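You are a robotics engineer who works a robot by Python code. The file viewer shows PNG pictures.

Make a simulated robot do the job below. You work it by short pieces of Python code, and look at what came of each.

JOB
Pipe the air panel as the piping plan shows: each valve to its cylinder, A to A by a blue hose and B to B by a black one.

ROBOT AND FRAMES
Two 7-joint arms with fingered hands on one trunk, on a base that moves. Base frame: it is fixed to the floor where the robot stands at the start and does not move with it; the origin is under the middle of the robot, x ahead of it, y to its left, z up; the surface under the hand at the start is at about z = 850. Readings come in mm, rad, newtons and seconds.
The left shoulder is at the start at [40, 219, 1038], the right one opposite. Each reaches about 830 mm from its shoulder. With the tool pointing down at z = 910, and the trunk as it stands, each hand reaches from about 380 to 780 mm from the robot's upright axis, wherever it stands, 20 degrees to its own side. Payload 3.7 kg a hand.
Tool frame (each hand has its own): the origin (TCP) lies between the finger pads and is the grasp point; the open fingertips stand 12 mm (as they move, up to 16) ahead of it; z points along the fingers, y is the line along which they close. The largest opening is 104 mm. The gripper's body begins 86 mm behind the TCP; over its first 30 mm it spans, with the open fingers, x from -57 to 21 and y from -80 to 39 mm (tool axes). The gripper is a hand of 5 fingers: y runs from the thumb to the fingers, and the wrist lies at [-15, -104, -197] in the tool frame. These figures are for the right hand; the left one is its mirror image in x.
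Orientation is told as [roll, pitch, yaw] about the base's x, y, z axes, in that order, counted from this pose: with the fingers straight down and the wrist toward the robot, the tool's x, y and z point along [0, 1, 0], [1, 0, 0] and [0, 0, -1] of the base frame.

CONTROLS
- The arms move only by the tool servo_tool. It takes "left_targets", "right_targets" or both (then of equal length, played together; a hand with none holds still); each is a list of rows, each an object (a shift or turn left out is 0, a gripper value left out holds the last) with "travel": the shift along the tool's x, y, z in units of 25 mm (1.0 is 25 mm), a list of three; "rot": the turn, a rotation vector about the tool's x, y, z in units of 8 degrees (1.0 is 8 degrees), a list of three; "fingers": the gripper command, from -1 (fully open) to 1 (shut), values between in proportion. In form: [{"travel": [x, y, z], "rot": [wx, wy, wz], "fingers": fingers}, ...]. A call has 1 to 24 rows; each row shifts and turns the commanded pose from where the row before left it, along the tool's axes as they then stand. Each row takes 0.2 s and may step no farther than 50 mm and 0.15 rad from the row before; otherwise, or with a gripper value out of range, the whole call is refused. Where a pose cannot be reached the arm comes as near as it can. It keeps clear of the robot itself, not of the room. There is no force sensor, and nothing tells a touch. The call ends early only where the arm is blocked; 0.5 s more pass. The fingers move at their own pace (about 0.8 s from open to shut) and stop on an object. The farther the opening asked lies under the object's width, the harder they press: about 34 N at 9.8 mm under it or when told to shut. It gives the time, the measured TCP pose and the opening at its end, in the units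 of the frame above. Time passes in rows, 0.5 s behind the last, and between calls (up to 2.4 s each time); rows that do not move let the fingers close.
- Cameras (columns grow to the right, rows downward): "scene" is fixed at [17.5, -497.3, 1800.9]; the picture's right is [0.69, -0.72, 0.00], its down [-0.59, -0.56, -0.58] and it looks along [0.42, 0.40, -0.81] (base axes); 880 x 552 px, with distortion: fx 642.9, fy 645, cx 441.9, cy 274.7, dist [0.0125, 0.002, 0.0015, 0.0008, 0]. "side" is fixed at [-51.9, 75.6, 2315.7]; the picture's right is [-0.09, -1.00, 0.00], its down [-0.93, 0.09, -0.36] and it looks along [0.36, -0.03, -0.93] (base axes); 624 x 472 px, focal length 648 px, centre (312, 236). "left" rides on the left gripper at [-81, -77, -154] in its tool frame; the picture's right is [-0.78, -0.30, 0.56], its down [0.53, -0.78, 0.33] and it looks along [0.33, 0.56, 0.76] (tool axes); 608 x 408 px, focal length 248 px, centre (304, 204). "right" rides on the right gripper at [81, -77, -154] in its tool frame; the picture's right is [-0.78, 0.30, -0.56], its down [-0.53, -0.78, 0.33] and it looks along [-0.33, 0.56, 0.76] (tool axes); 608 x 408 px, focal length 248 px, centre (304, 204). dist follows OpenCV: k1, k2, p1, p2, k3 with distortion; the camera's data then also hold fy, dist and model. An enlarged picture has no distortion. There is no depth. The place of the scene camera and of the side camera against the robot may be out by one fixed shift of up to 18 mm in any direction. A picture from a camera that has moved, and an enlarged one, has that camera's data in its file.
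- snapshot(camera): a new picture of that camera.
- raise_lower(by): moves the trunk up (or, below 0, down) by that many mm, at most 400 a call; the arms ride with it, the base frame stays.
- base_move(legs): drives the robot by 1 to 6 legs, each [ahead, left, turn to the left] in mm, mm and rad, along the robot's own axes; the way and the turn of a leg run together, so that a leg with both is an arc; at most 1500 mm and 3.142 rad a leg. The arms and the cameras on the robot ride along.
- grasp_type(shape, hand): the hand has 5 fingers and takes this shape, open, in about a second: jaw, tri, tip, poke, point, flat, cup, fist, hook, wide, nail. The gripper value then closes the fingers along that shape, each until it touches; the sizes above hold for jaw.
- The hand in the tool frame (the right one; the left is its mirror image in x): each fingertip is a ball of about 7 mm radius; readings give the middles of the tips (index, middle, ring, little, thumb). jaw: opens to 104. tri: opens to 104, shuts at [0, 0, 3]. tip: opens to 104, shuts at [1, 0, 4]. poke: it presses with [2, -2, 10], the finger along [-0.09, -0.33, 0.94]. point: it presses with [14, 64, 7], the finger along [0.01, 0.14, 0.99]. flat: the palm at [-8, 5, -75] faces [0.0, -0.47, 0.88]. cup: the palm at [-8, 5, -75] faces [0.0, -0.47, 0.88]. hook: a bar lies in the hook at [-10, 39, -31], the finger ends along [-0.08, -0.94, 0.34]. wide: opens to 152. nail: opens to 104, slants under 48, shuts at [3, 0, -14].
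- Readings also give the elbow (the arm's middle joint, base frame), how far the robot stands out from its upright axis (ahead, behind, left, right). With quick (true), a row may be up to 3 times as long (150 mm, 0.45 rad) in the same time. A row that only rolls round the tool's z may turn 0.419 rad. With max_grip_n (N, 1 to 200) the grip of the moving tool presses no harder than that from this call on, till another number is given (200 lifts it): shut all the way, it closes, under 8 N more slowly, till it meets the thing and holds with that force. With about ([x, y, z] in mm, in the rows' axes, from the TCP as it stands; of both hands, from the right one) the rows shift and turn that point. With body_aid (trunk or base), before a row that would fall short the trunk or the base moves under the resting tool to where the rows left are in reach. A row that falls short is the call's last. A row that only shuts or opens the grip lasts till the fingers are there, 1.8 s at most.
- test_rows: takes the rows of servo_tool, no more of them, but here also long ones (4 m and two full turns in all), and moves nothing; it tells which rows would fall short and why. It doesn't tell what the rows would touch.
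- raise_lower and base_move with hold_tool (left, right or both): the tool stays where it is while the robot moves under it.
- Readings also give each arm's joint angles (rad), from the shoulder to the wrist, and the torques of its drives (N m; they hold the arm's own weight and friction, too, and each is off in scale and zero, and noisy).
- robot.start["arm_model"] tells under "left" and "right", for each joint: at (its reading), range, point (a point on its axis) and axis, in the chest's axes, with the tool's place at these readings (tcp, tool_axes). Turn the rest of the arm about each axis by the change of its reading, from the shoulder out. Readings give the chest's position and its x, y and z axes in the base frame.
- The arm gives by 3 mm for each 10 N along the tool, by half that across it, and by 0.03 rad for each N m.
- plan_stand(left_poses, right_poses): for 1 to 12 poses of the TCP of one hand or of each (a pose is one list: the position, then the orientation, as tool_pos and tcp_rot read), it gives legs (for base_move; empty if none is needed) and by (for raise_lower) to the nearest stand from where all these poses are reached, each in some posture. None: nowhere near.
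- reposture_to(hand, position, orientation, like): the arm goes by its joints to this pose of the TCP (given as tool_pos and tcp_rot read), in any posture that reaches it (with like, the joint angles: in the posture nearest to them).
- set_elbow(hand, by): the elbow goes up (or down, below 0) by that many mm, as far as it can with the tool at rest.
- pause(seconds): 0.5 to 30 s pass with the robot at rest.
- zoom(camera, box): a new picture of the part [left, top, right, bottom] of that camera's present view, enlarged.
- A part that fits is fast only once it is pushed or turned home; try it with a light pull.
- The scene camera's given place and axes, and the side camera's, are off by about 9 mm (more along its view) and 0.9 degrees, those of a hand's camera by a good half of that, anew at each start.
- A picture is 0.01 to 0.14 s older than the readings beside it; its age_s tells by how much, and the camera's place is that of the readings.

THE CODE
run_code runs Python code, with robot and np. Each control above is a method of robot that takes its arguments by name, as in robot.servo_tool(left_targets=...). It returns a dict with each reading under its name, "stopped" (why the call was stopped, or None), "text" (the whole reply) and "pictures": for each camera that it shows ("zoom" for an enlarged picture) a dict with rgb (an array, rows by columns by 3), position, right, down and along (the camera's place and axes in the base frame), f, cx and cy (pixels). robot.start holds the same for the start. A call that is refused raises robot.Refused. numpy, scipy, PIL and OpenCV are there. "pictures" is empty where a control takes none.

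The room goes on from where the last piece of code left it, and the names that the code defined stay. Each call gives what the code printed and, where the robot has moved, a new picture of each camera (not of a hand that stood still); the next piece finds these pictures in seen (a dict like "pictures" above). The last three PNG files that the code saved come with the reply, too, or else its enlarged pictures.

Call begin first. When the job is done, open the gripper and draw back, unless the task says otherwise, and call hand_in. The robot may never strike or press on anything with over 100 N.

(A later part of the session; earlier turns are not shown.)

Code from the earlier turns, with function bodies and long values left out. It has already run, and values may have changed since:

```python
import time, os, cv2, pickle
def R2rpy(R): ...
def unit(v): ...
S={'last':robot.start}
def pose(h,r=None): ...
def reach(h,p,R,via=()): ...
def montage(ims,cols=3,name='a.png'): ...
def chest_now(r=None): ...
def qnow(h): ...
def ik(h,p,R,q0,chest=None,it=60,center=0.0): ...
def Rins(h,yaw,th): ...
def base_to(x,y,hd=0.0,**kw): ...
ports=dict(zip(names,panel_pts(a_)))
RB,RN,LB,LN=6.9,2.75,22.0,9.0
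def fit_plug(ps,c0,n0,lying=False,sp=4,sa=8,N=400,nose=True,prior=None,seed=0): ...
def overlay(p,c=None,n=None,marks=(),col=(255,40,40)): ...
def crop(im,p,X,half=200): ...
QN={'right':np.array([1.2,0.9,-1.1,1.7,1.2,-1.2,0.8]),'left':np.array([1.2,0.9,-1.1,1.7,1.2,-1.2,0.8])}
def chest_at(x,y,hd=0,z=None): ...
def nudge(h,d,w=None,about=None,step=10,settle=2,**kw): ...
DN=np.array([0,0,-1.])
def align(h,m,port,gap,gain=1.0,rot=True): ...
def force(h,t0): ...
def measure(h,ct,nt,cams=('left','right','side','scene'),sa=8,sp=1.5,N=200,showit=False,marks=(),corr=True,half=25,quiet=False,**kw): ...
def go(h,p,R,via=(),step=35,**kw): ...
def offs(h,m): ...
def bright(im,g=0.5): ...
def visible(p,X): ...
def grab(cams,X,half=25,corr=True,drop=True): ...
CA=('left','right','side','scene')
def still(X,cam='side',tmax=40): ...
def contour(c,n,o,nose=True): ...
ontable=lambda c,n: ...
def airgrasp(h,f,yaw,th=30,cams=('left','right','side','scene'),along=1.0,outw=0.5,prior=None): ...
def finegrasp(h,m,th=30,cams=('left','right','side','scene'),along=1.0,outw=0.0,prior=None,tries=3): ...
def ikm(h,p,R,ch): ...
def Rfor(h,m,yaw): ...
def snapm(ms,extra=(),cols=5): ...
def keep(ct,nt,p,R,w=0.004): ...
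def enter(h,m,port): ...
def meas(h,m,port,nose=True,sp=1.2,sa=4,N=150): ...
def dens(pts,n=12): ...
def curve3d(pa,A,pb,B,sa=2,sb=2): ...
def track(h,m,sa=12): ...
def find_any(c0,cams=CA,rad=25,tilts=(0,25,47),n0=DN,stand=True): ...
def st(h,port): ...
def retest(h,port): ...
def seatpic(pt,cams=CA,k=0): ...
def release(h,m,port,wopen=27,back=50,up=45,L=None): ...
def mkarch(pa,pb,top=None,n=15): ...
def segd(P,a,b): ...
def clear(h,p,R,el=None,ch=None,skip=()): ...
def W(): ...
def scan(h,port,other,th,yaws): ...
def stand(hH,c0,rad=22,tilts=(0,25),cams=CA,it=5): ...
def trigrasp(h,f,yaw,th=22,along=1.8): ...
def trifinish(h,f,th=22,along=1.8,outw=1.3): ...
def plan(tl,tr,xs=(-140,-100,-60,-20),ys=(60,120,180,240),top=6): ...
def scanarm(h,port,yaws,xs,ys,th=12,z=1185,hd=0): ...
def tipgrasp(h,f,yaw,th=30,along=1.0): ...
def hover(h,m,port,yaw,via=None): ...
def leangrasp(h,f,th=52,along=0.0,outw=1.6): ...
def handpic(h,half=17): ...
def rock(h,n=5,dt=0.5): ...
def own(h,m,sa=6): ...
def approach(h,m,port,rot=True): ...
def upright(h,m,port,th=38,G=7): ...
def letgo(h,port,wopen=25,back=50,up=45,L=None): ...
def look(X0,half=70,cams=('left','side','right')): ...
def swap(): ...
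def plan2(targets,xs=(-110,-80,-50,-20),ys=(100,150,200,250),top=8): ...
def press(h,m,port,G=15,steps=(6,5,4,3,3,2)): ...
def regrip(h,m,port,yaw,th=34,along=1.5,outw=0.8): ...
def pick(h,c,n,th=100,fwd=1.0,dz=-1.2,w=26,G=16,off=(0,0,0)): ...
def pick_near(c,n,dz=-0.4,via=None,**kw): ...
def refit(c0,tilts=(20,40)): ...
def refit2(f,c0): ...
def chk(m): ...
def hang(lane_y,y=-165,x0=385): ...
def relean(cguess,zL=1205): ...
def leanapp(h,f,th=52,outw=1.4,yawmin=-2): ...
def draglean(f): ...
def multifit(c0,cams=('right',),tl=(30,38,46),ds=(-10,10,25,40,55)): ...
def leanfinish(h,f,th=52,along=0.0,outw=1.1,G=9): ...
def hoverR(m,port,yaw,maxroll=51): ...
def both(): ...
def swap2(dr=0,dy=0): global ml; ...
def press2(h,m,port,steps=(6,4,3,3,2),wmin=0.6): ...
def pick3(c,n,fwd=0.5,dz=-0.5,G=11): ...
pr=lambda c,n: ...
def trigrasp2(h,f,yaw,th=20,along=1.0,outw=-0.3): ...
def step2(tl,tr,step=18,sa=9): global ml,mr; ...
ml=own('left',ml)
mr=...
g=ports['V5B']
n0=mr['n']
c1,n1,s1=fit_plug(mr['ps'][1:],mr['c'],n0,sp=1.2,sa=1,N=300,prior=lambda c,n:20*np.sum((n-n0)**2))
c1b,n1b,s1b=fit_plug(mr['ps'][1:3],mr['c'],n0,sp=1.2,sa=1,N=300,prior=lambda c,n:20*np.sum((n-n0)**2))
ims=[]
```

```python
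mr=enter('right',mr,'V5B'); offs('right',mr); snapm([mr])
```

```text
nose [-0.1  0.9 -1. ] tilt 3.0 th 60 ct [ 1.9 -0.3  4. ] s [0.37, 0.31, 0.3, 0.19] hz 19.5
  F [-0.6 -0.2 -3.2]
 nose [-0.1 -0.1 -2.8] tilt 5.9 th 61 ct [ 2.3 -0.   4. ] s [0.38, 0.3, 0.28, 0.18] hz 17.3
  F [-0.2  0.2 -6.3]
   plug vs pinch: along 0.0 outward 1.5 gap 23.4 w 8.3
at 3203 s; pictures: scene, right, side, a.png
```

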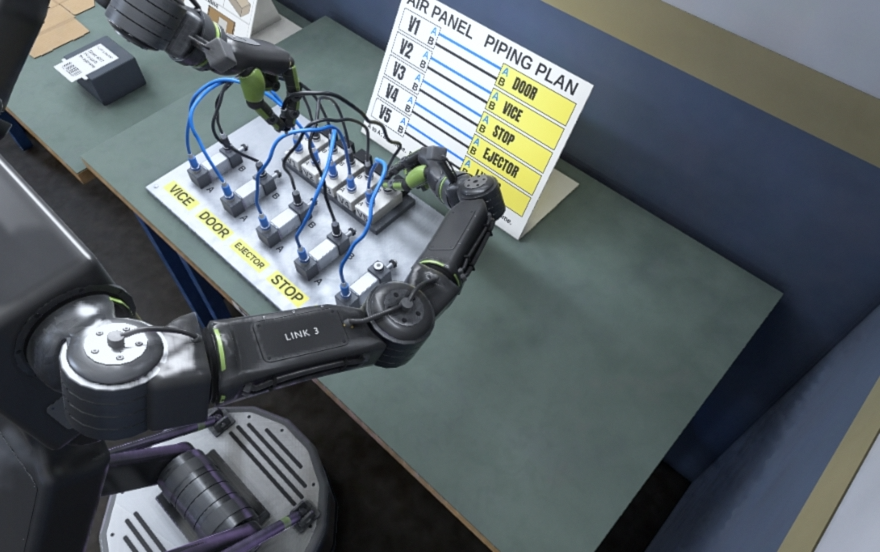

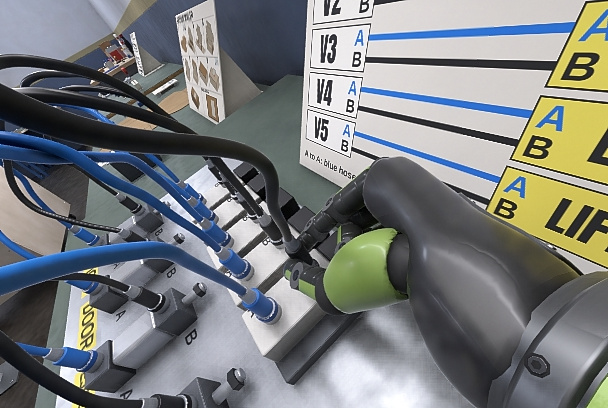

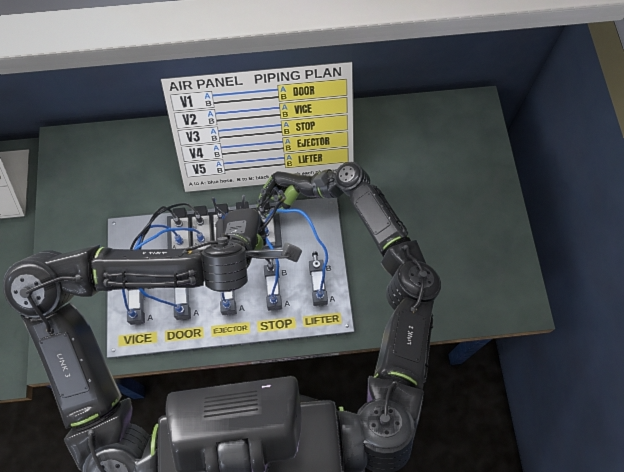

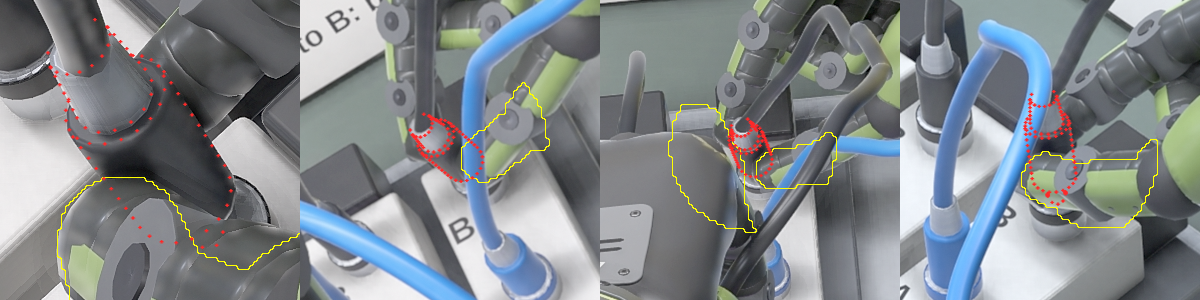

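```python
print(mr['n'])
for k in range(2):
    lat=np.clip(mr['n'][:2]*20,-2.5,2.5); nudge('right',np.r_[lat,-1.0],step=2,settle=3); mr=meas('right',mr,'V5B',nose=False); print(mr['n'],force('right',S['t0right'])); offs('right',mr)
    if mr['e'][2]<-4.3 and mr['tilt']<3.5: break
ml=own('left',ml); snapm([mr])
```

```text
[-0.036 -0.096 -0.995]
 nose [ 0.2  0.3 -4.1] tilt 1.5 th 58 ct [ 2.7 -1.3  4.7] s [0.35, 0.26, 0.31, 0.22] hz 16.1
[ 0.016  0.02  -1.   ] [ 0.076 -0.552 -5.956]
   plug vs pinch: along -0.4 outward 1.6 gap 23.7 w 6.0
 nose [ 0.6  0.5 -4.3] tilt 2.0 th 57 ct [ 2.9 -1.7  4. ] s [0.34, 0.27, 0.32, 0.24] hz 15.3
[ 0.012  0.032 -0.999] [-0.24  -0.816 -7.057]
   plug vs pinch: along -1.0 outward 1.1 gap 23.7 w 6.1
left t 3206.1 ct [1.8 4.2 6.8] th 5 ny -0.17 [0.32] w 3.1 thumb [-1.9, -7.3, 2.7]
at 3206 s; pictures: scene, side, a.png
```

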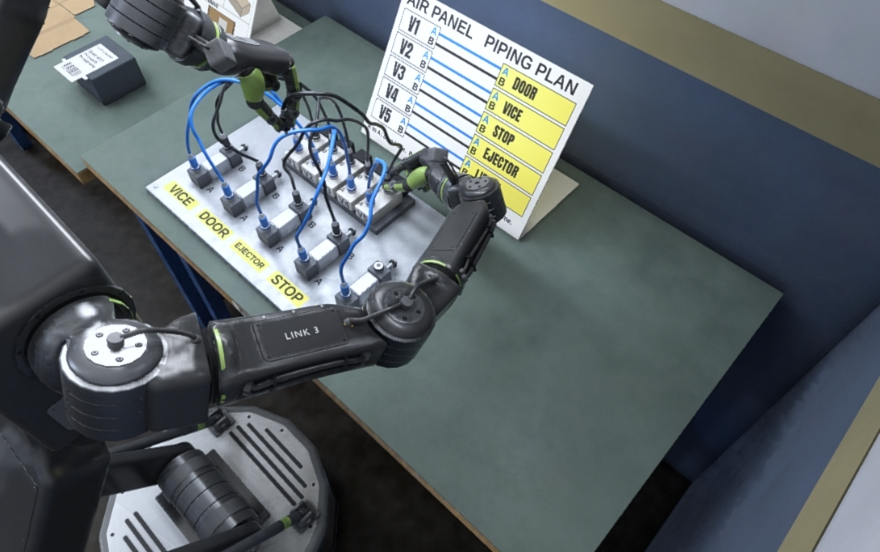

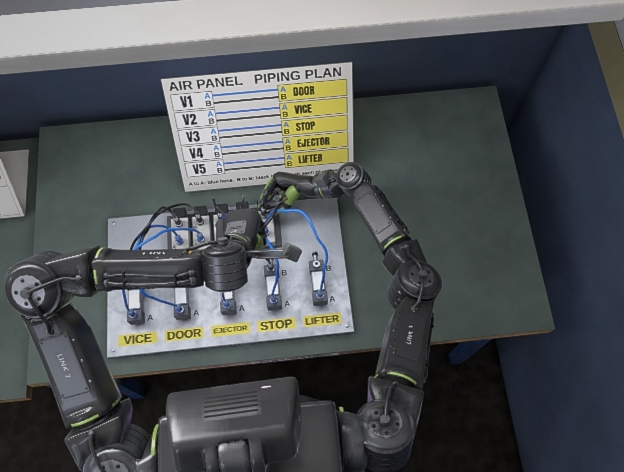

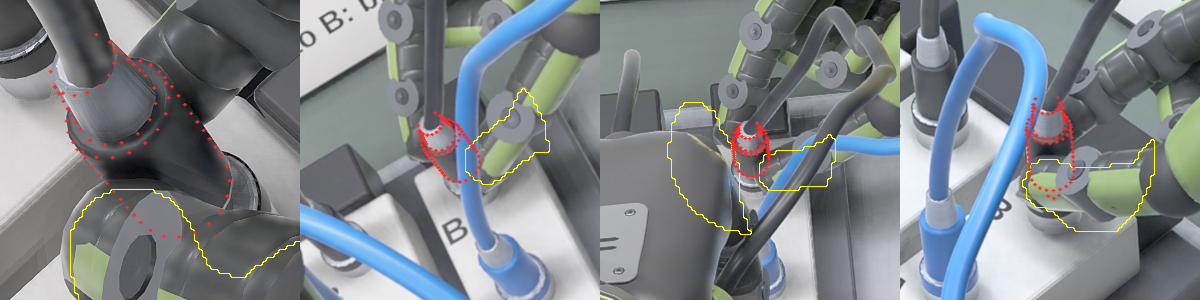

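```python
mr=upright('right',mr,'V5B',th=39,G=7); mr=meas('right',mr,'V5B',nose=False); offs('right',mr); ml=own('left',ml); snapm([mr])
```

```text
nose [-0.3  0.5 -3.4] tilt 3.2 th 42 ct [ 2.8 -1.7  2.4] s [0.28, 0.31, 0.29, 0.21] hz 16.7
[ 0.049 -0.027 -0.998] 6.9
 nose [ 0.3  0.3 -4.1] tilt 2.2 th 41 ct [ 2.7 -1.2  3.4] s [0.31, 0.32, 0.32, 0.24] hz 16.8
   plug vs pinch: along -1.4 outward 1.6 gap 24.3 w 6.9
left t 3213.0 ct [1.7 4.2 6.6] th 5 ny -0.16 [0.33] w 3.1 thumb [-1.9, -7.3, 2.7]
at 3213 s; pictures: scene, right, side, a.png
```

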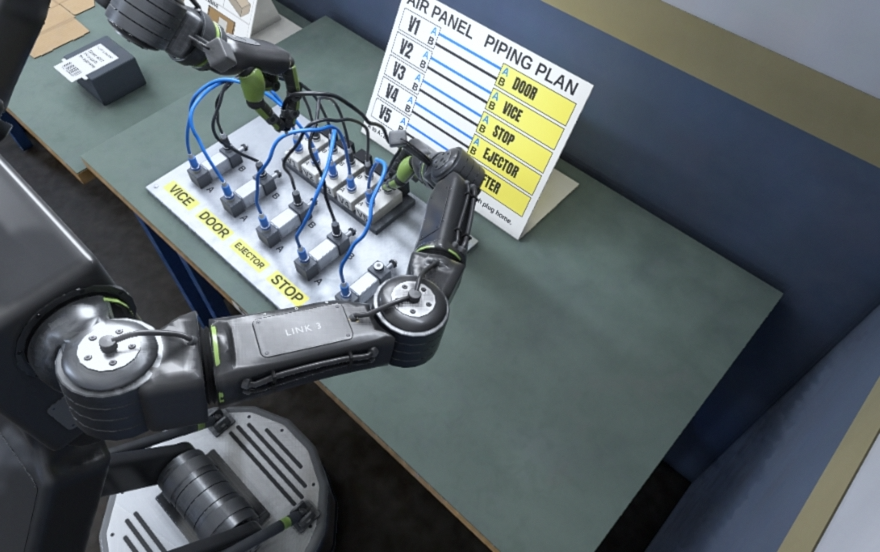

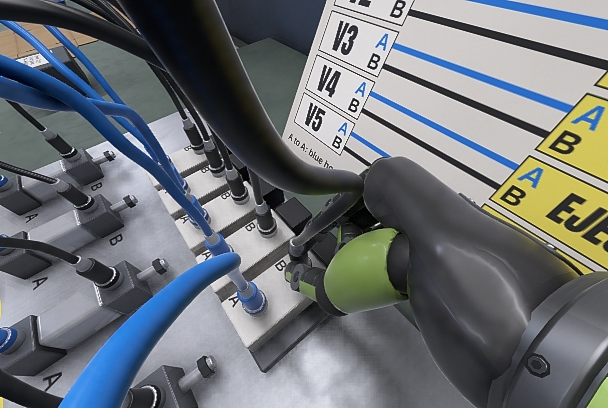

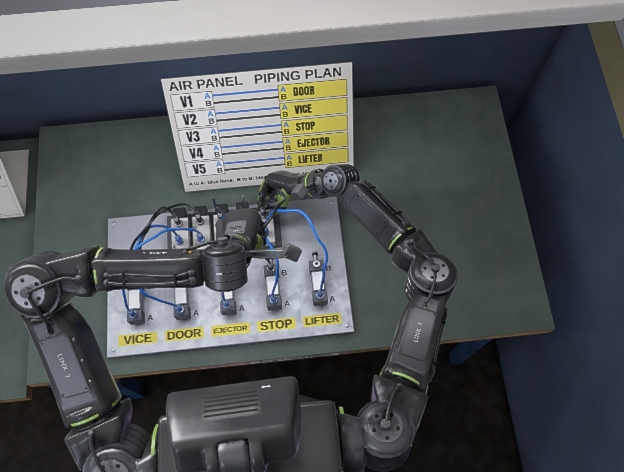

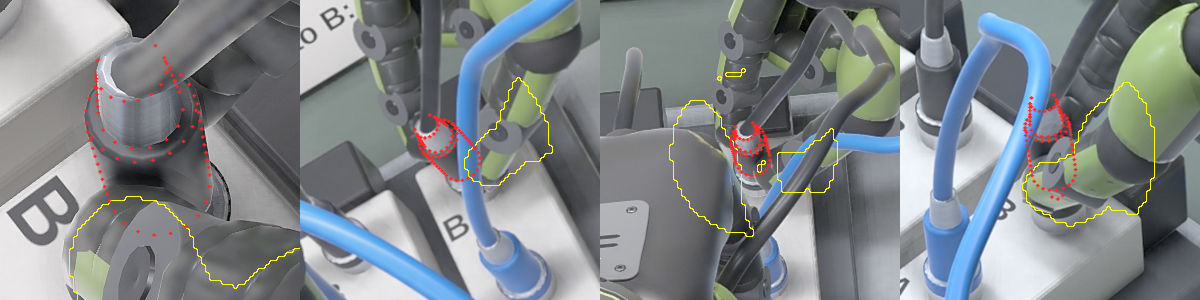

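```python
mr=press('right',mr,'V5B',G=17,steps=(5,5,4,3,3)); snapm([mr])
```

```text
nose [-0.2  0.2 -4.7] tilt 3.0 th 40 ct [ 4.3 -1.6  1.7] s [0.31, 0.33, 0.31, 0.25] hz 13.9
  F [ 1.3  1.2 -6.7] w 7.4
   plug vs pinch: along -3.7 outward 1.5 gap 20.2 w 7.4
 nose [-0.3  1.  -8.1] tilt 1.6 th 37 ct [ 5.7 -0.6  1.1] s [0.31, 0.25, 0.32, 0.31] hz 9.2
  F [ 1.1  0.7 -7.4] w 7.9
   plug vs pinch: along -3.9 outward 1.6 gap 21.5 w 7.9
 nose [-0.1  0.4 -9.1] tilt 0.7 th 38 ct [ 5.8 -1.5  0.8] s [0.34, 0.25, 0.33, 0.3] hz 7.9
  F [  1.2   2.4 -12.7] w 8.0
   plug vs pinch: along -4.3 outward 1.5 gap 21.5 w 8.0
 nose [-0.5 -0.4 -9.4] tilt 1.1 th 39 ct [ 5.6 -1.2  1.5] s [0.28, 0.27, 0.33, 0.29] hz 8.3
  F [  0.6   0.2 -15. ] w 7.8
   plug vs pinch: along -3.6 outward 1.7 gap 21.2 w 7.8
 nose [-0.3 -0.1 -8.4] tilt 0.5 th 39 ct [ 6.2 -3.  -0.6] s [0.28, 0.28, 0.33, 0.29] hz 7.3
  F [  0.8   2.8 -18.5] w 8.1
   plug vs pinch: along -5.3 outward 0.5 gap 21.1 w 8.1
at 3218 s; pictures: scene, right, side, a.png
```

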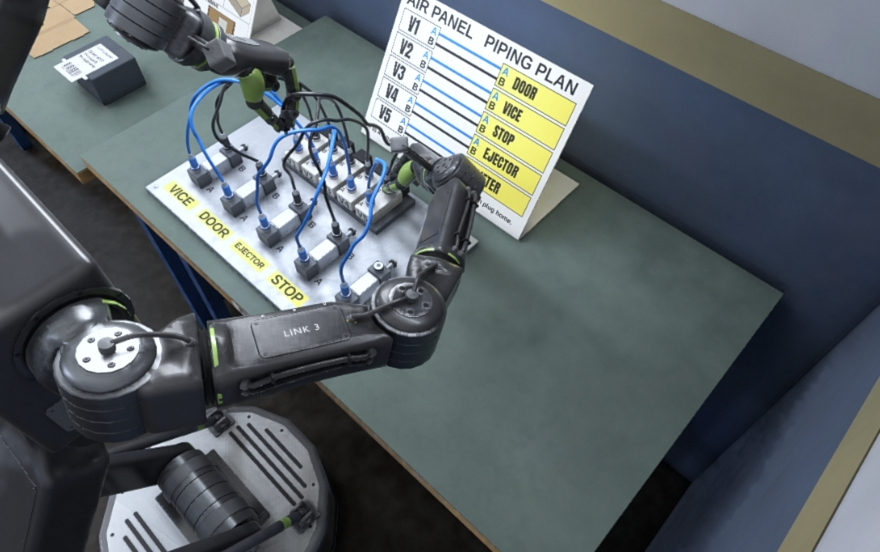

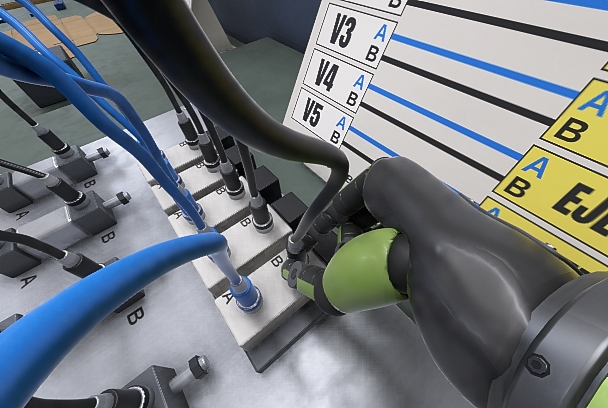

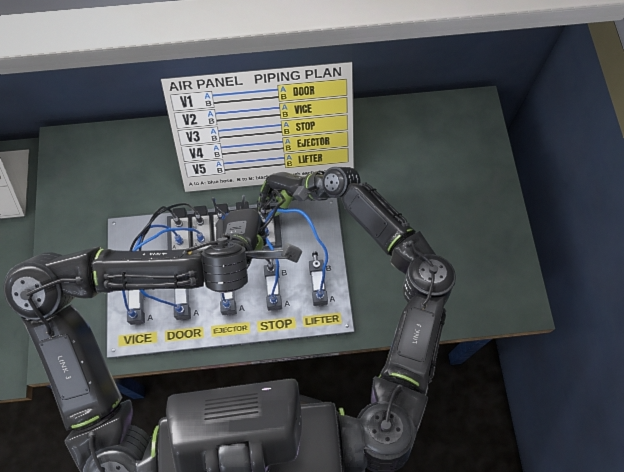

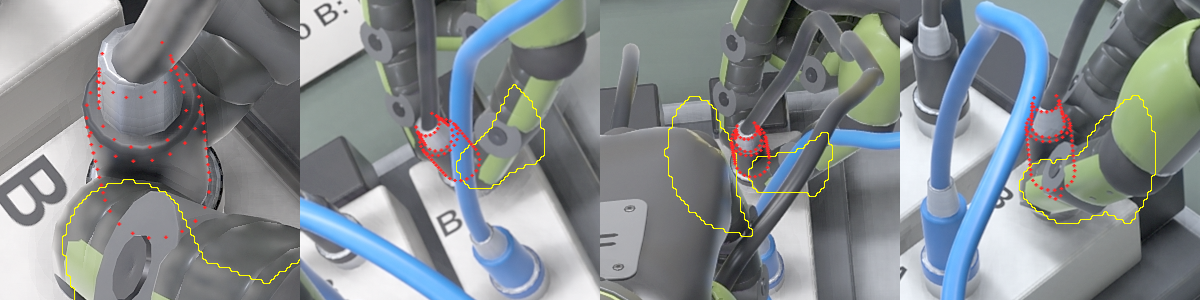

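```python
letgo('right','V5B',back=32,up=35); ml=own('left',ml)
ims=seatpic('V5B'); montage(ims,4)
```

```text
rest [-1.3 -0.8 -4.5]
left t 3222.2 ct [1.7 3.9 6.4] th 6 ny -0.17 [0.32] w 3.1 thumb [-1.9, -7.3, 2.7]
V5B seat [-0.8 -0.3  0.5] [-0.015 -0.007 -1.   ] 0.39 [('left', 1), ('right', None), ('side', None), ('scene', None)]
at 3222 s; pictures: scene, right, side, a.png
```

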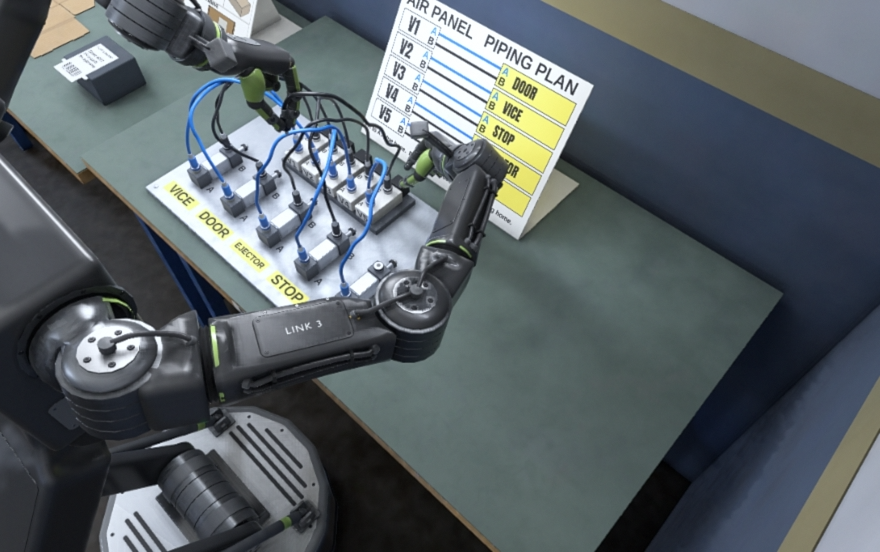

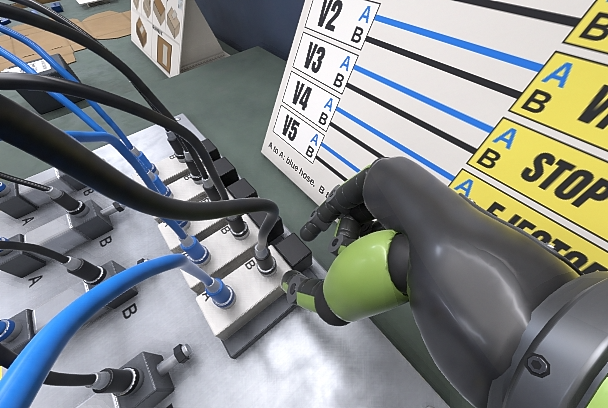

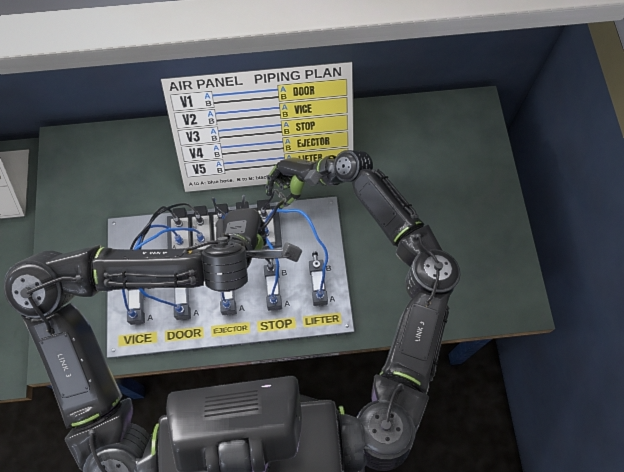

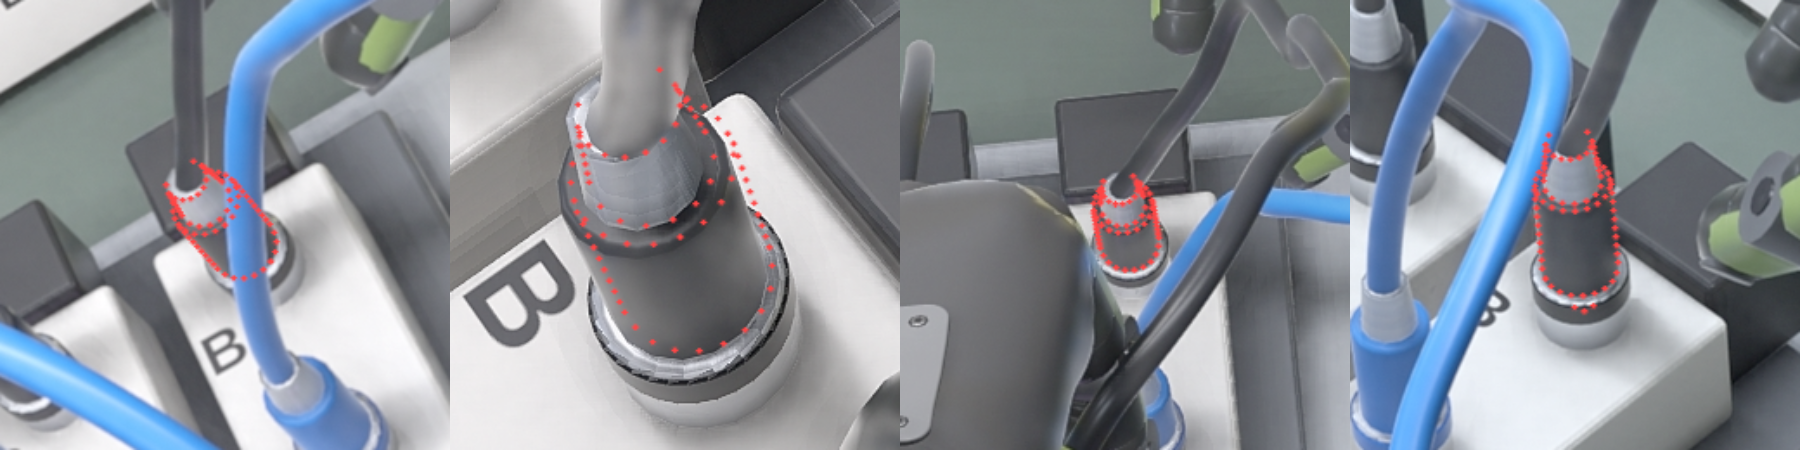

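```python
p,R=pose('right')
go('right',np.array([500,-150,990.]),Rins('right',45,35),via=[(np.array([560,0,985.]),Rins('right',35,42))],step=20); ml=own('left',ml)
print(ml['nt'])
for yaw in (-10,-5,0,5,10,15,20):
    R=Rfor('left',ml,yaw); pp=ports['LIFTERB']+[0,0,11]-R@ml['ct']
    q,e,mm,el=ik('left',pp,R,QN['left'],chest_now(),it=40,center=0.4)
    print(yaw,np.degrees(R2rpy(R)).round(0),round(mm,2),clear('left',pp,R,el=el)[0],'| +30',clear('left',pp+[0,0,30],R,el=el)[0][:2])
```

```text
left t 3226.2 ct [1.2 3.8 5.8] th 5 ny -0.16 [0.33] w 3.1 thumb [-1.9, -7.3, 2.7]
[ 0.093 -0.161  0.983]
-10 [ -5.  -9. -10.] 0.39 [(1, 'thumbbase', 'V5A'), (5, 'fore', 'V1A'), (6, 'palm', 'V5A'), (9, 'thumb', 'V5A')] | +30 [(0, 'thumbbase', 'V5A'), (5, 'fore', 'V1A')]
-5 [-5. -9. -5.] 0.34 [(-3, 'thumbbase', 'V5A'), (2, 'palm', 'V5A'), (6, 'fore', 'V1A'), (6, 'thumb', 'V5A')] | +30 [(-5, 'thumbbase', 'V5A'), (2, 'thumb', 'V5A')]
0 [-5. -9. -0.] 0.27 [(-6, 'thumbbase', 'V5A'), (-1, 'palm', 'V5A'), (4, 'thumb', 'V5A'), (10, 'fore', 'V1A')] | +30 [(-9, 'thumbbase', 'V5A'), (-2, 'thumb', 'V5A')]
5 [-5. -9.  5.] 0.21 [(-10, 'thumbbase', 'V5A'), (-4, 'palm', 'V5A'), (3, 'thumb', 'V5A'), (7, 'wrist', 'V5A')] | +30 [(-14, 'thumbbase', 'V5A'), (-5, 'thumb', 'V5A')]
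10 [-5. -9. 10.] 0.15 [(-12, 'thumbbase', 'V5A'), (-8, 'palm', 'V5A'), (3, 'thumb', 'V5A'), (4, 'wrist', 'V5A')] | +30 [(-17, 'thumbbase', 'V5A'), (-5, 'thumb', 'V5A')]
15 [-5. -9. 15.] 0.1 [(-12, 'thumbbase', 'V5A'), (-11, 'palm', 'V5A'), (1, 'wrist', 'V5A'), (6, 'thumb', 'V5A')] | +30 [(-17, 'thumbbase', 'V5A'), (-3, 'thumb', 'V5A')]
20 [-5. -9. 20.] 0.05 [(-15, 'palm', 'V5A'), (-10, 'thumbbase', 'V5A'), (-1, 'wrist', 'V5A'), (9, 'thumb', 'V5A')] | +30 [(-16, 'thumbbase', 'V5A'), (-2, 'palm', 'V5A')]
at 3226 s; pictures: scene, right, side, 6797_zoom.png
```

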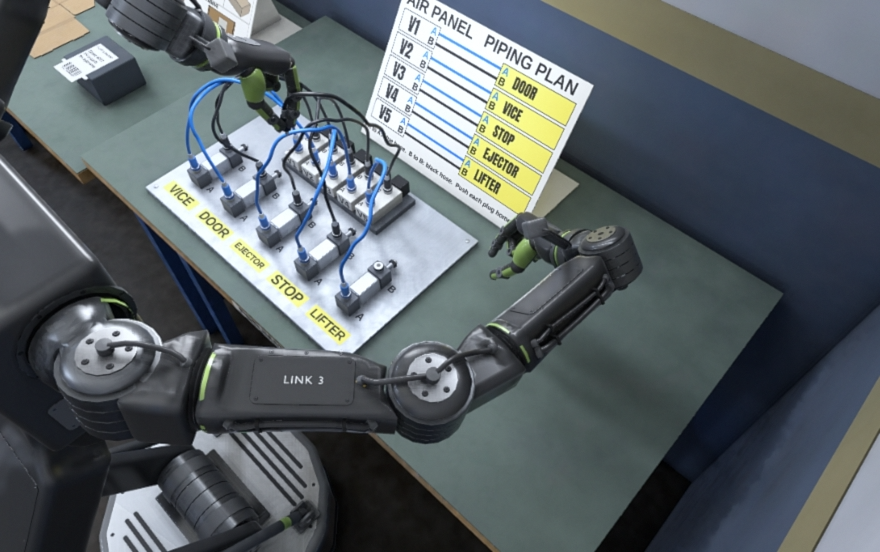

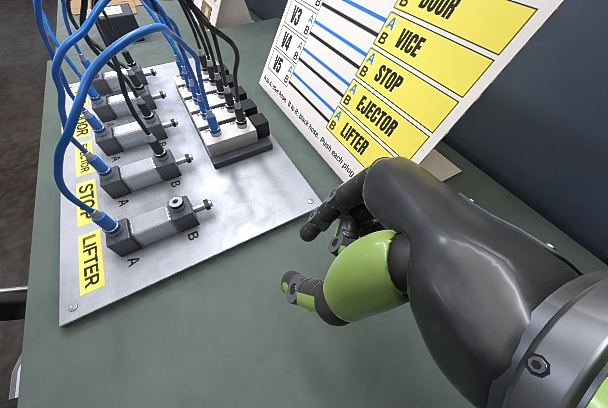

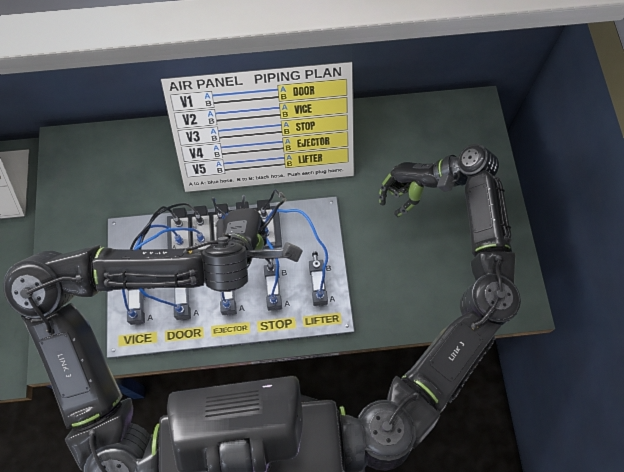

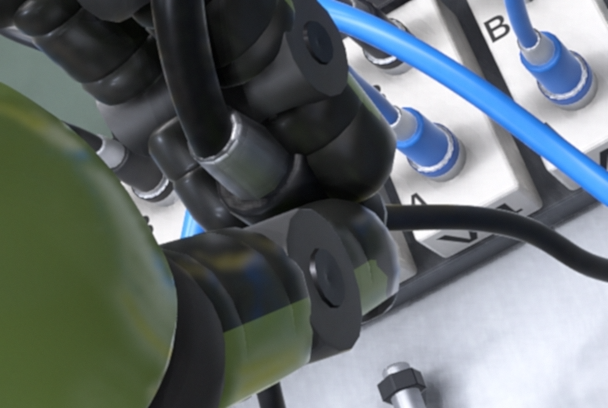

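```python
R=Rfor('left',ml,-10); g=ports['LIFTERB']
plan2([('left',g+[0,0,11]-R@ml['ct'],R),('left',g+[0,35,160]-R@ml['ct'],R),('right',np.array([490,-150,990.]),Rins('right',45,35))],xs=(-100,-80,-60,-40),ys=(100,125,150,175),top=8)
ch=chest_at(-80,130,0,1185)
for z in (200,170,140,110,85,60,42,25,11):
    best=[]
    el=ik('left',g+[0,20,z]-R@ml['ct'],R,QN['left'],ch,it=40,center=0.4)[3]
    for dx in (-20,0,20):
        for dy in (0,10,20,30,40,50):
            cl=clear('left',g+[dx,dy,z]-R@ml['ct'],R,el=el)[0]; best.append((cl[0][0],dx,dy,cl[:2]))
    best.sort(key=lambda b:-b[0]); print(z,best[:2])
```

```text
(0.42, -60, 100, [(0.47, 1.88, 1), (0.52, 1.99, 5), (0.42, 0.94, 172)])
(0.41, -40, 100, [(0.41, 1.94, 1), (0.46, 2.05, 5), (0.46, 1.08, 172)])
(0.41, -40, 125, [(0.41, 1.87, 1), (0.49, 1.99, 5), (0.41, 1.01, 172)])
(0.38, -80, 100, [(0.52, 1.81, 1), (0.54, 1.92, 5), (0.38, 0.77, 172)])
(0.37, -60, 125, [(0.46, 1.81, 1), (0.51, 1.93, 5), (0.37, 0.86, 172)])
(0.36, -40, 150, [(0.41, 1.8, 1), (0.49, 1.92, 5), (0.36, 0.93, 172)])
(0.34, -100, 100, [(0.57, 1.74, 1), (0.56, 1.85, 5), (0.34, 0.52, 172)])
(0.33, -80, 125, [(0.52, 1.74, 1), (0.54, 1.86, 5), (0.33, 0.67, 172)])
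200 [(45, -20, 50, [(45, 'index', 'V5A'), (48, 'middle', 'V3A')]), (41, -20, 40, [(41, 'index', 'V5A'), (47, 'middle', 'V5A')])]
170 [(28, -20, 50, [(28, 'index', 'V5A'), (31, 'middle', 'V3A')]), (20, -20, 40, [(20, 'index', 'V5A'), (33, 'middle', 'V5A')])]
140 [(13, -20, 40, [(13, 'ring', 'V3A'), (15, 'index', 'V5A')]), (7, -20, 50, [(7, 'ring', 'V3A'), (23, 'thumb', 'V3A')])]
110 [(6, 0, 40, [(6, 'index', 'V5A'), (6, 'knuck', 'V3A')]), (5, 20, 0, [(5, 'knuck', 'V5A'), (8, 'middle', 'V5A')])]
85 [(7, -20, 20, [(7, 'knuck', 'V3A'), (8, 'knuck', 'V5A')]), (5, 20, 40, [(5, 'knuck', 'V3A'), (6, 'knuck', 'V5A')])]
60 [(6, -20, 20, [(6, 'knuck', 'V3A'), (7, 'knuck', 'V5A')]), (1, 0, 20, [(1, 'knuck', 'V5A'), (3, 'palm', 'V3A')])]
42 [(8, -20, 10, [(8, 'knuck', 'V5A'), (11, 'palm', 'V3A')]), (5, 0, 10, [(5, 'palm', 'V3A'), (9, 'knuck', 'V5A')])]
25 [(4, -20, 10, [(4, 'palm', 'V3A'), (7, 'thumbbase', 'V5A')]), (2, 0, 10, [(2, 'palm', 'V3A'), (9, 'thumbbase', 'V5A')])]
11 [(4, 20, 0, [(4, 'wrist', 'V3A'), (9, 'palm', 'V5A')]), (2, 0, 10, [(2, 'palm', 'V3A'), (4, 'wrist', 'V3A')])]
at 3226 s; pictures: none, as the robot has not moved
```

```python
base_to(-62,115,hold_tool='left'); print(pose('left')[0],pose('right')[0]); ml=own('left',ml)
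go('right',np.array([480,-140,985.]),Rins('right',45,35),step=20)
R=Rfor('left',ml,-10)
go('left',g+[-15,45,205]-R@ml['ct'],R,via=[(g+[-25,70,255]-R@ml['ct'],R)],step=12); ml=own('left',ml)
```

```text
base [-58.8, 109.0, -0.004]
[ 363.   136.  1180.7] [ 478.1 -211.6  989. ]
left t 3228.6 ct [1.4 3.5 6. ] th 4 ny -0.26 [0.29] w 3.1 thumb [-1.9, -7.3, 2.7]
left t 3232.5 ct [1.7 3.9 6.4] th 4 ny -0.25 [0.31] w 3.1 thumb [-1.9, -7.3, 2.7]
at 3233 s; pictures: scene, right, left, side, 6800_zoom.png, 6805_zoom.png
```

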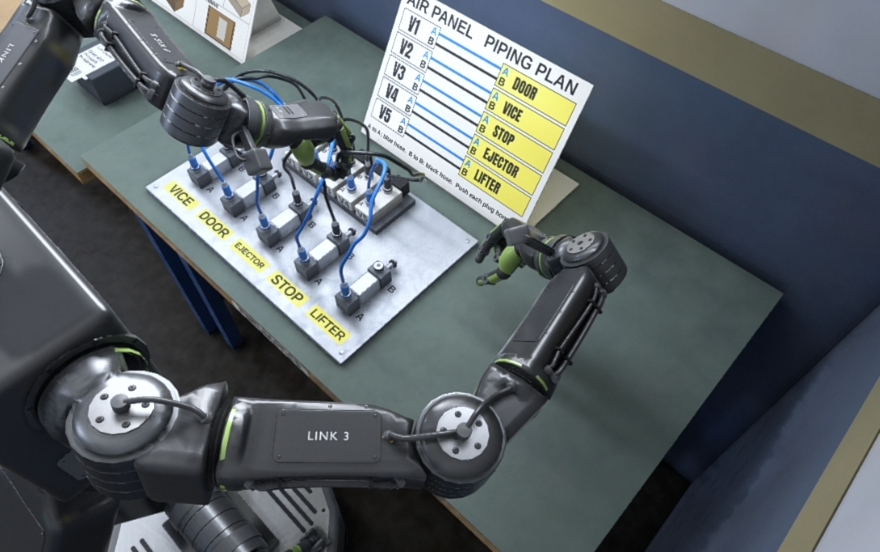

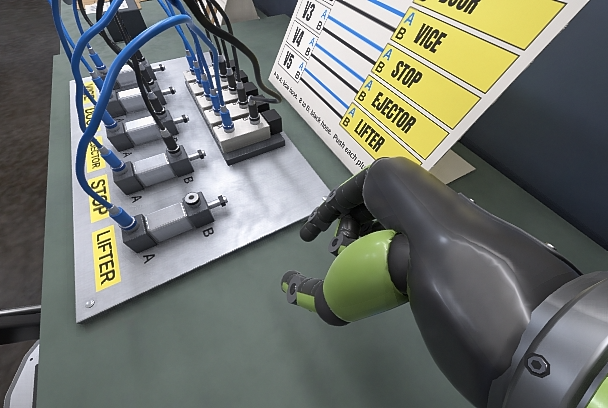

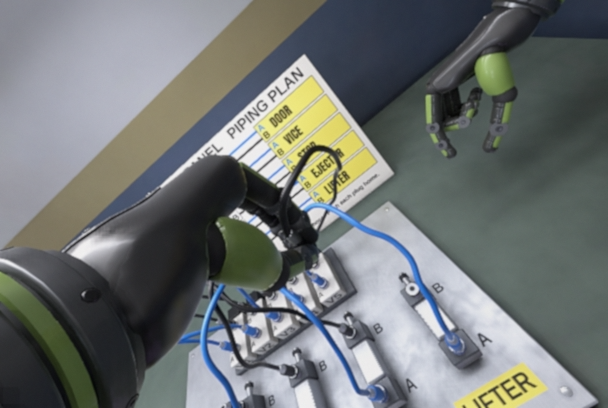

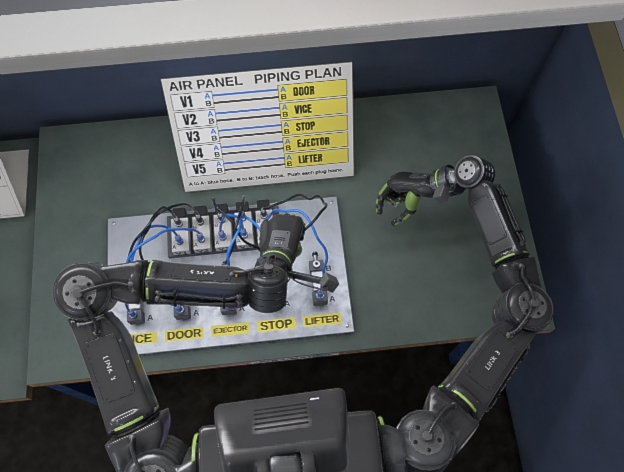

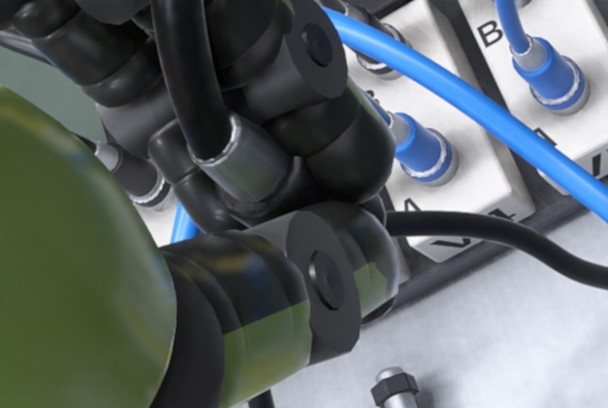

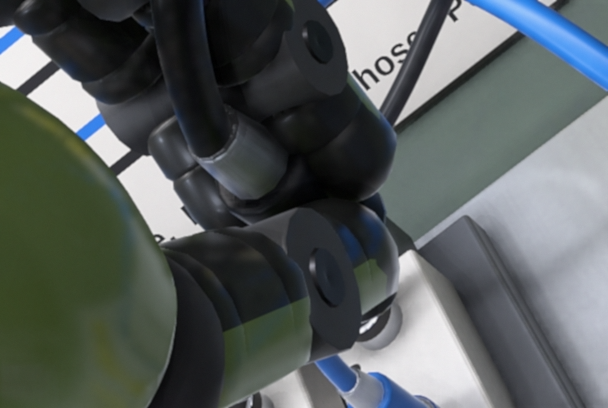

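```python
m=measure('left',ml['ct'],ml['nt'],cams=CA,sp=1.5,sa=6,N=300); snapm([m])
nt=unit(m['nt']+np.array([0.09,-0.19,0.98])); mm=dict(m); mm['nt']=nt; R=Rfor('left',mm,-10); print(np.degrees(R2rpy(R)))
go('left',g+[-15,40,140]-R@ml['ct'],R,step=10); ml=own('left',ml)
go('left',g+[-10,33,110]-R@ml['ct'],R,step=8); ml=own('left',ml)
```

```text
t 3232.5 c [ 395.7   67.6 1109.9] n [ 0.041 -0.027 -0.999] s [0.3, 0.31] np [1, 0] ct [0.8 3.6 4.9] th 3.3 ny -0.21
[ -4.277 -11.492  -9.902]
left t 3234.5 ct [1.5 4.7 6.5] th 4 ny -0.21 [0.31] w 3.1 thumb [-1.9, -7.3, 2.7]
left t 3235.9 ct [1.5 5.  6.6] th 4 ny -0.19 [0.34] w 3.1 thumb [-1.9, -7.3, 2.7]
at 3236 s; pictures: scene, left, side, a.png
```

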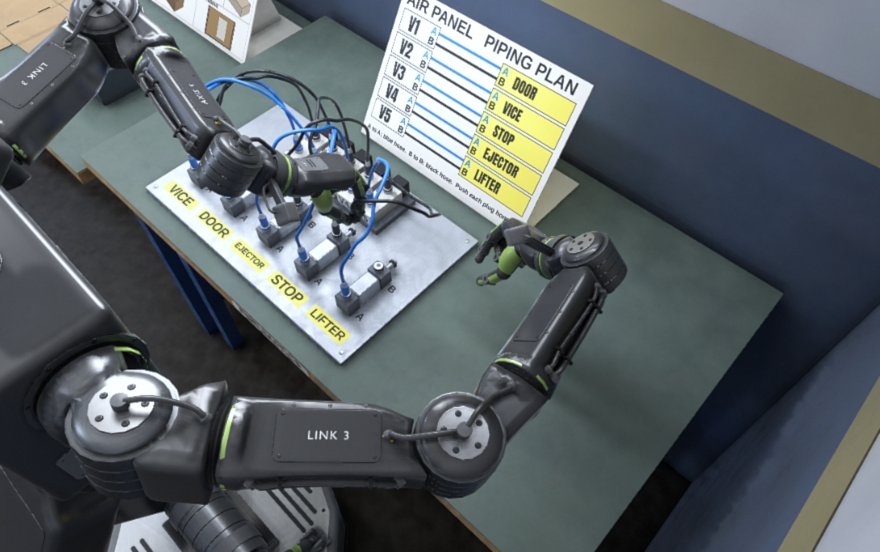

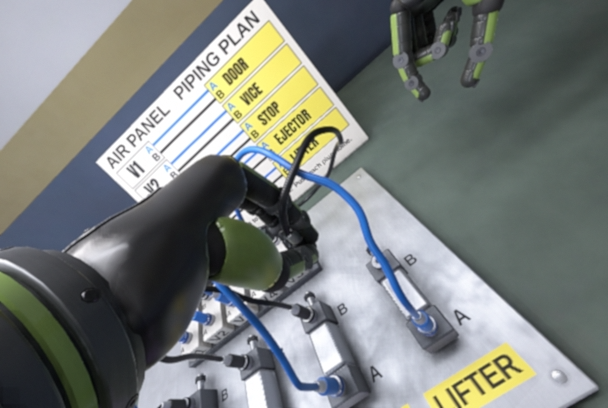

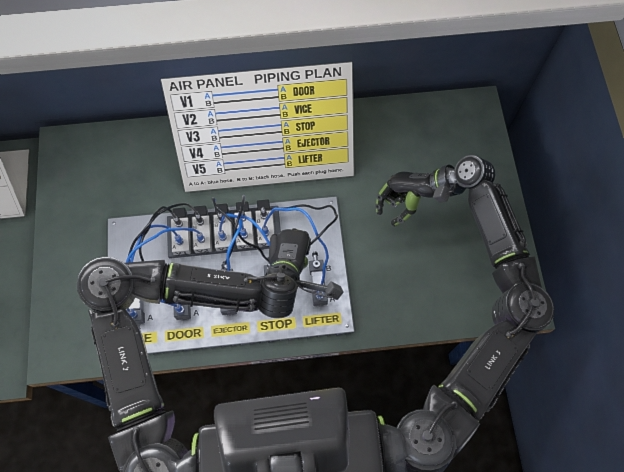

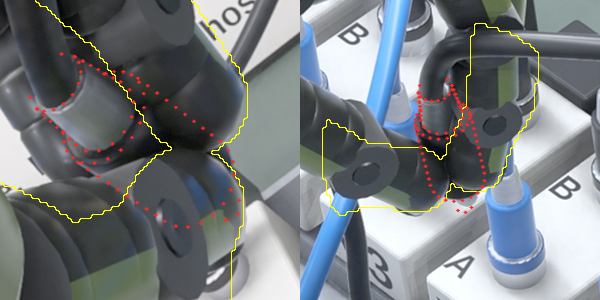

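```python
go('left',g+[-14,22,85]-R@ml['ct'],R,step=7); ml=own('left',ml)
go('left',g+[-12,17,60]-R@ml['ct'],R,step=7); ml=own('left',ml)
go('left',g+[0,3,43]-R@ml['ct'],R,step=6)
ml=measure('left',ml['ct'],ml['nt'],cams=CA,sp=1.5,sa=6,N=300); W(); snapm([ml])
```

```text
left t 3237.2 ct [1.6 5.1 6.8] th 4 ny -0.18 [0.34] w 3.1 thumb [-1.9, -7.3, 2.7]
left t 3238.9 ct [1.7 5.3 6.9] th 4 ny -0.18 [0.34] w 3.1 thumb [-1.9, -7.3, 2.7]
t 3240.6 c [408.3  27.7 948. ] n [-0.029 -0.006 -1.   ] s [0.3, 0.24, 0.29] np [1, 0] ct [0.9 3.4 5.6] th 3.7 ny -0.23
w 3.1 25.4
at 3241 s; pictures: scene, left, side, a.png
```

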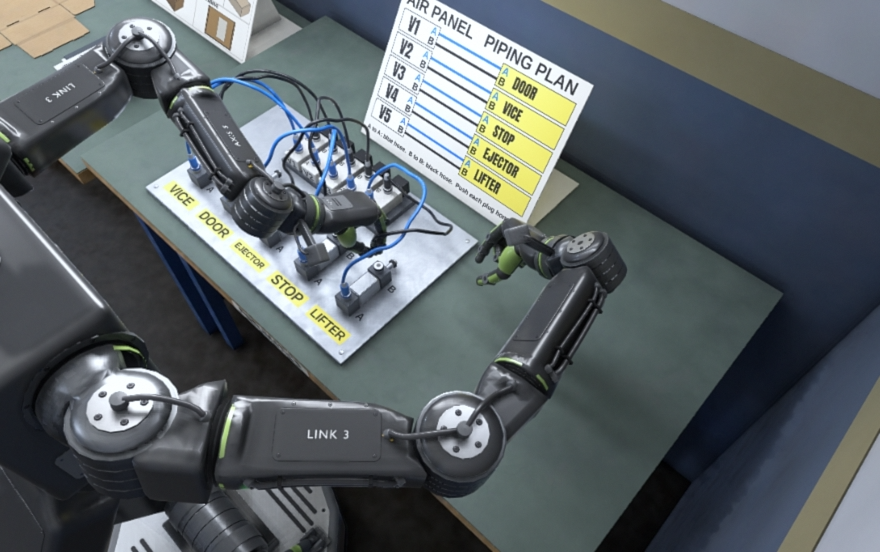

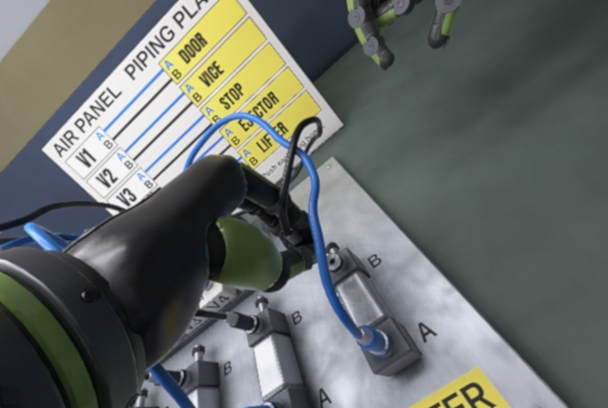

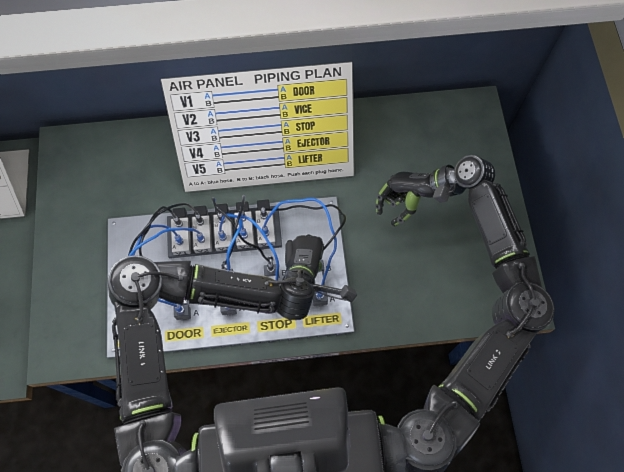

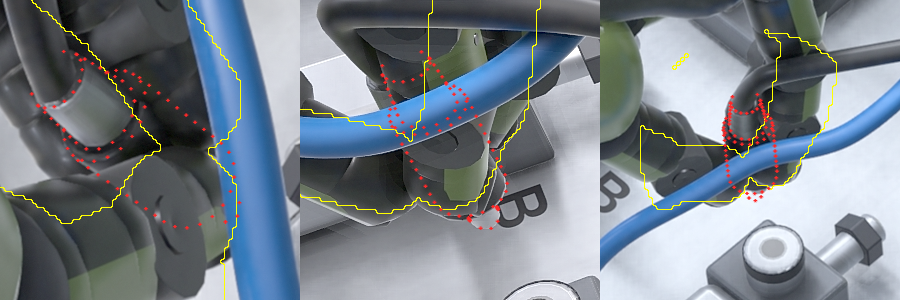

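```python
for yaw,roll,p in ((40,70,(430,-130,935)),(35,75,(420,-130,940)),(30,80,(420,-130,945)),(45,70,(420,-130,935))):
    Rr=Rins('right',yaw,roll); p=np.array(p,float); q,e,mm_,el=ik('right',p,Rr,qnow('right'),chest_now(),it=60,center=0.1)
    cam=p+Rr@np.array([81,-77,-154.]); wr=p+Rr@np.array([-15,-104,-197.]); low=min((p+Rr@np.array(v,float))[2] for v in ((-58,0,-40),(-58,0,-129),(-58,40,-40)))
    print(yaw,roll,round(e,1),round(mm_,2),el.round(0),'cam',cam.round(0),'wrist',wr.round(0),'low',round(low),reach('right',p,Rr)[0])
```

```text
40 70 0.0 0.29 [ 187. -286. 1023.] cam [ 446. -269. 1064.] wrist [ 473. -343.  988.] low 894 True
35 75 0.0 0.37 [ 158. -297. 1003.] cam [ 430. -279. 1058.] wrist [ 446. -349.  976.] low 894 True
30 80 0.0 0.42 [ 141. -297.  988.] cam [ 422. -288. 1052.] wrist [ 428. -352.  964.] low 895 True
45 70 0.0 0.21 [ 196. -281. 1030.] cam [ 448. -267. 1064.] wrist [ 481. -338.  988.] low 894 True
at 3241 s; pictures: scene, side
```

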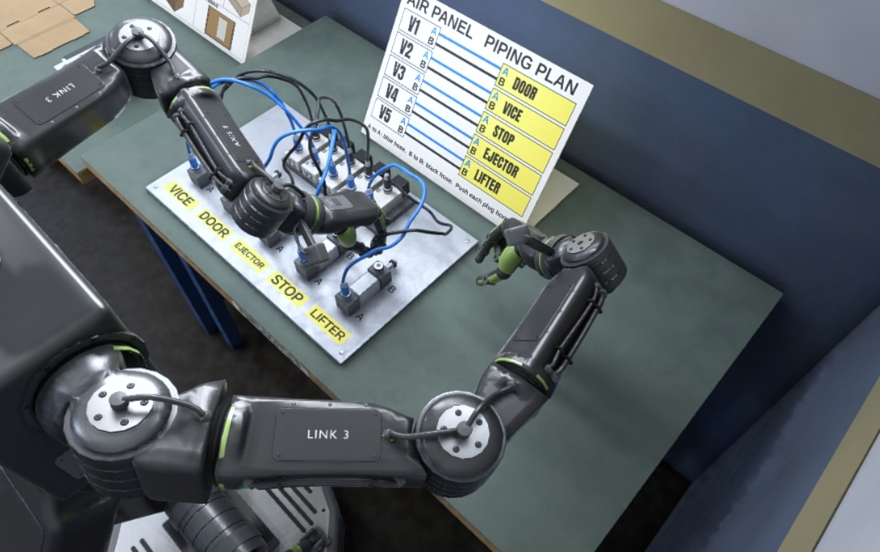

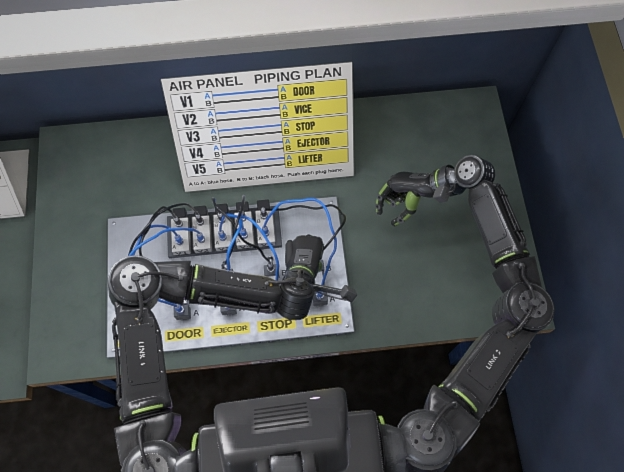

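```python
go('right',np.array([405,-130,930.]),Rins('right',35,75),via=[(np.array([450,-160,965.]),Rins('right',40,55))],step=15)
ml=measure('left',ml['ct'],ml['nt'],cams=CA,sp=1.5,sa=6,N=400); W()
def bigs(m,X,half=130,size=600,marks=()):
    ims=[]
    for q in m['ps']:
        q2=dict(q); q2['rgb']=bright(q['rgb'],0.6)
        ims.append(cv2.resize(crop(overlay(q2,m['c'],m['n'],marks),q,X,half),(size,size)))
    montage(ims,3)
bigs(ml,g+[0,0,28],half=170,marks=[g])
```

```text
t 3243.0 c [409.   26.8 948.7] n [ 0.012  0.003 -1.   ] s [0.29, 0.31, 0.25] np [0, 0] ct [0.7 3.6 5. ] th 4.7 ny -0.19
w 3.1 25.4
at 3243 s; pictures: scene, right, side, a.png
```

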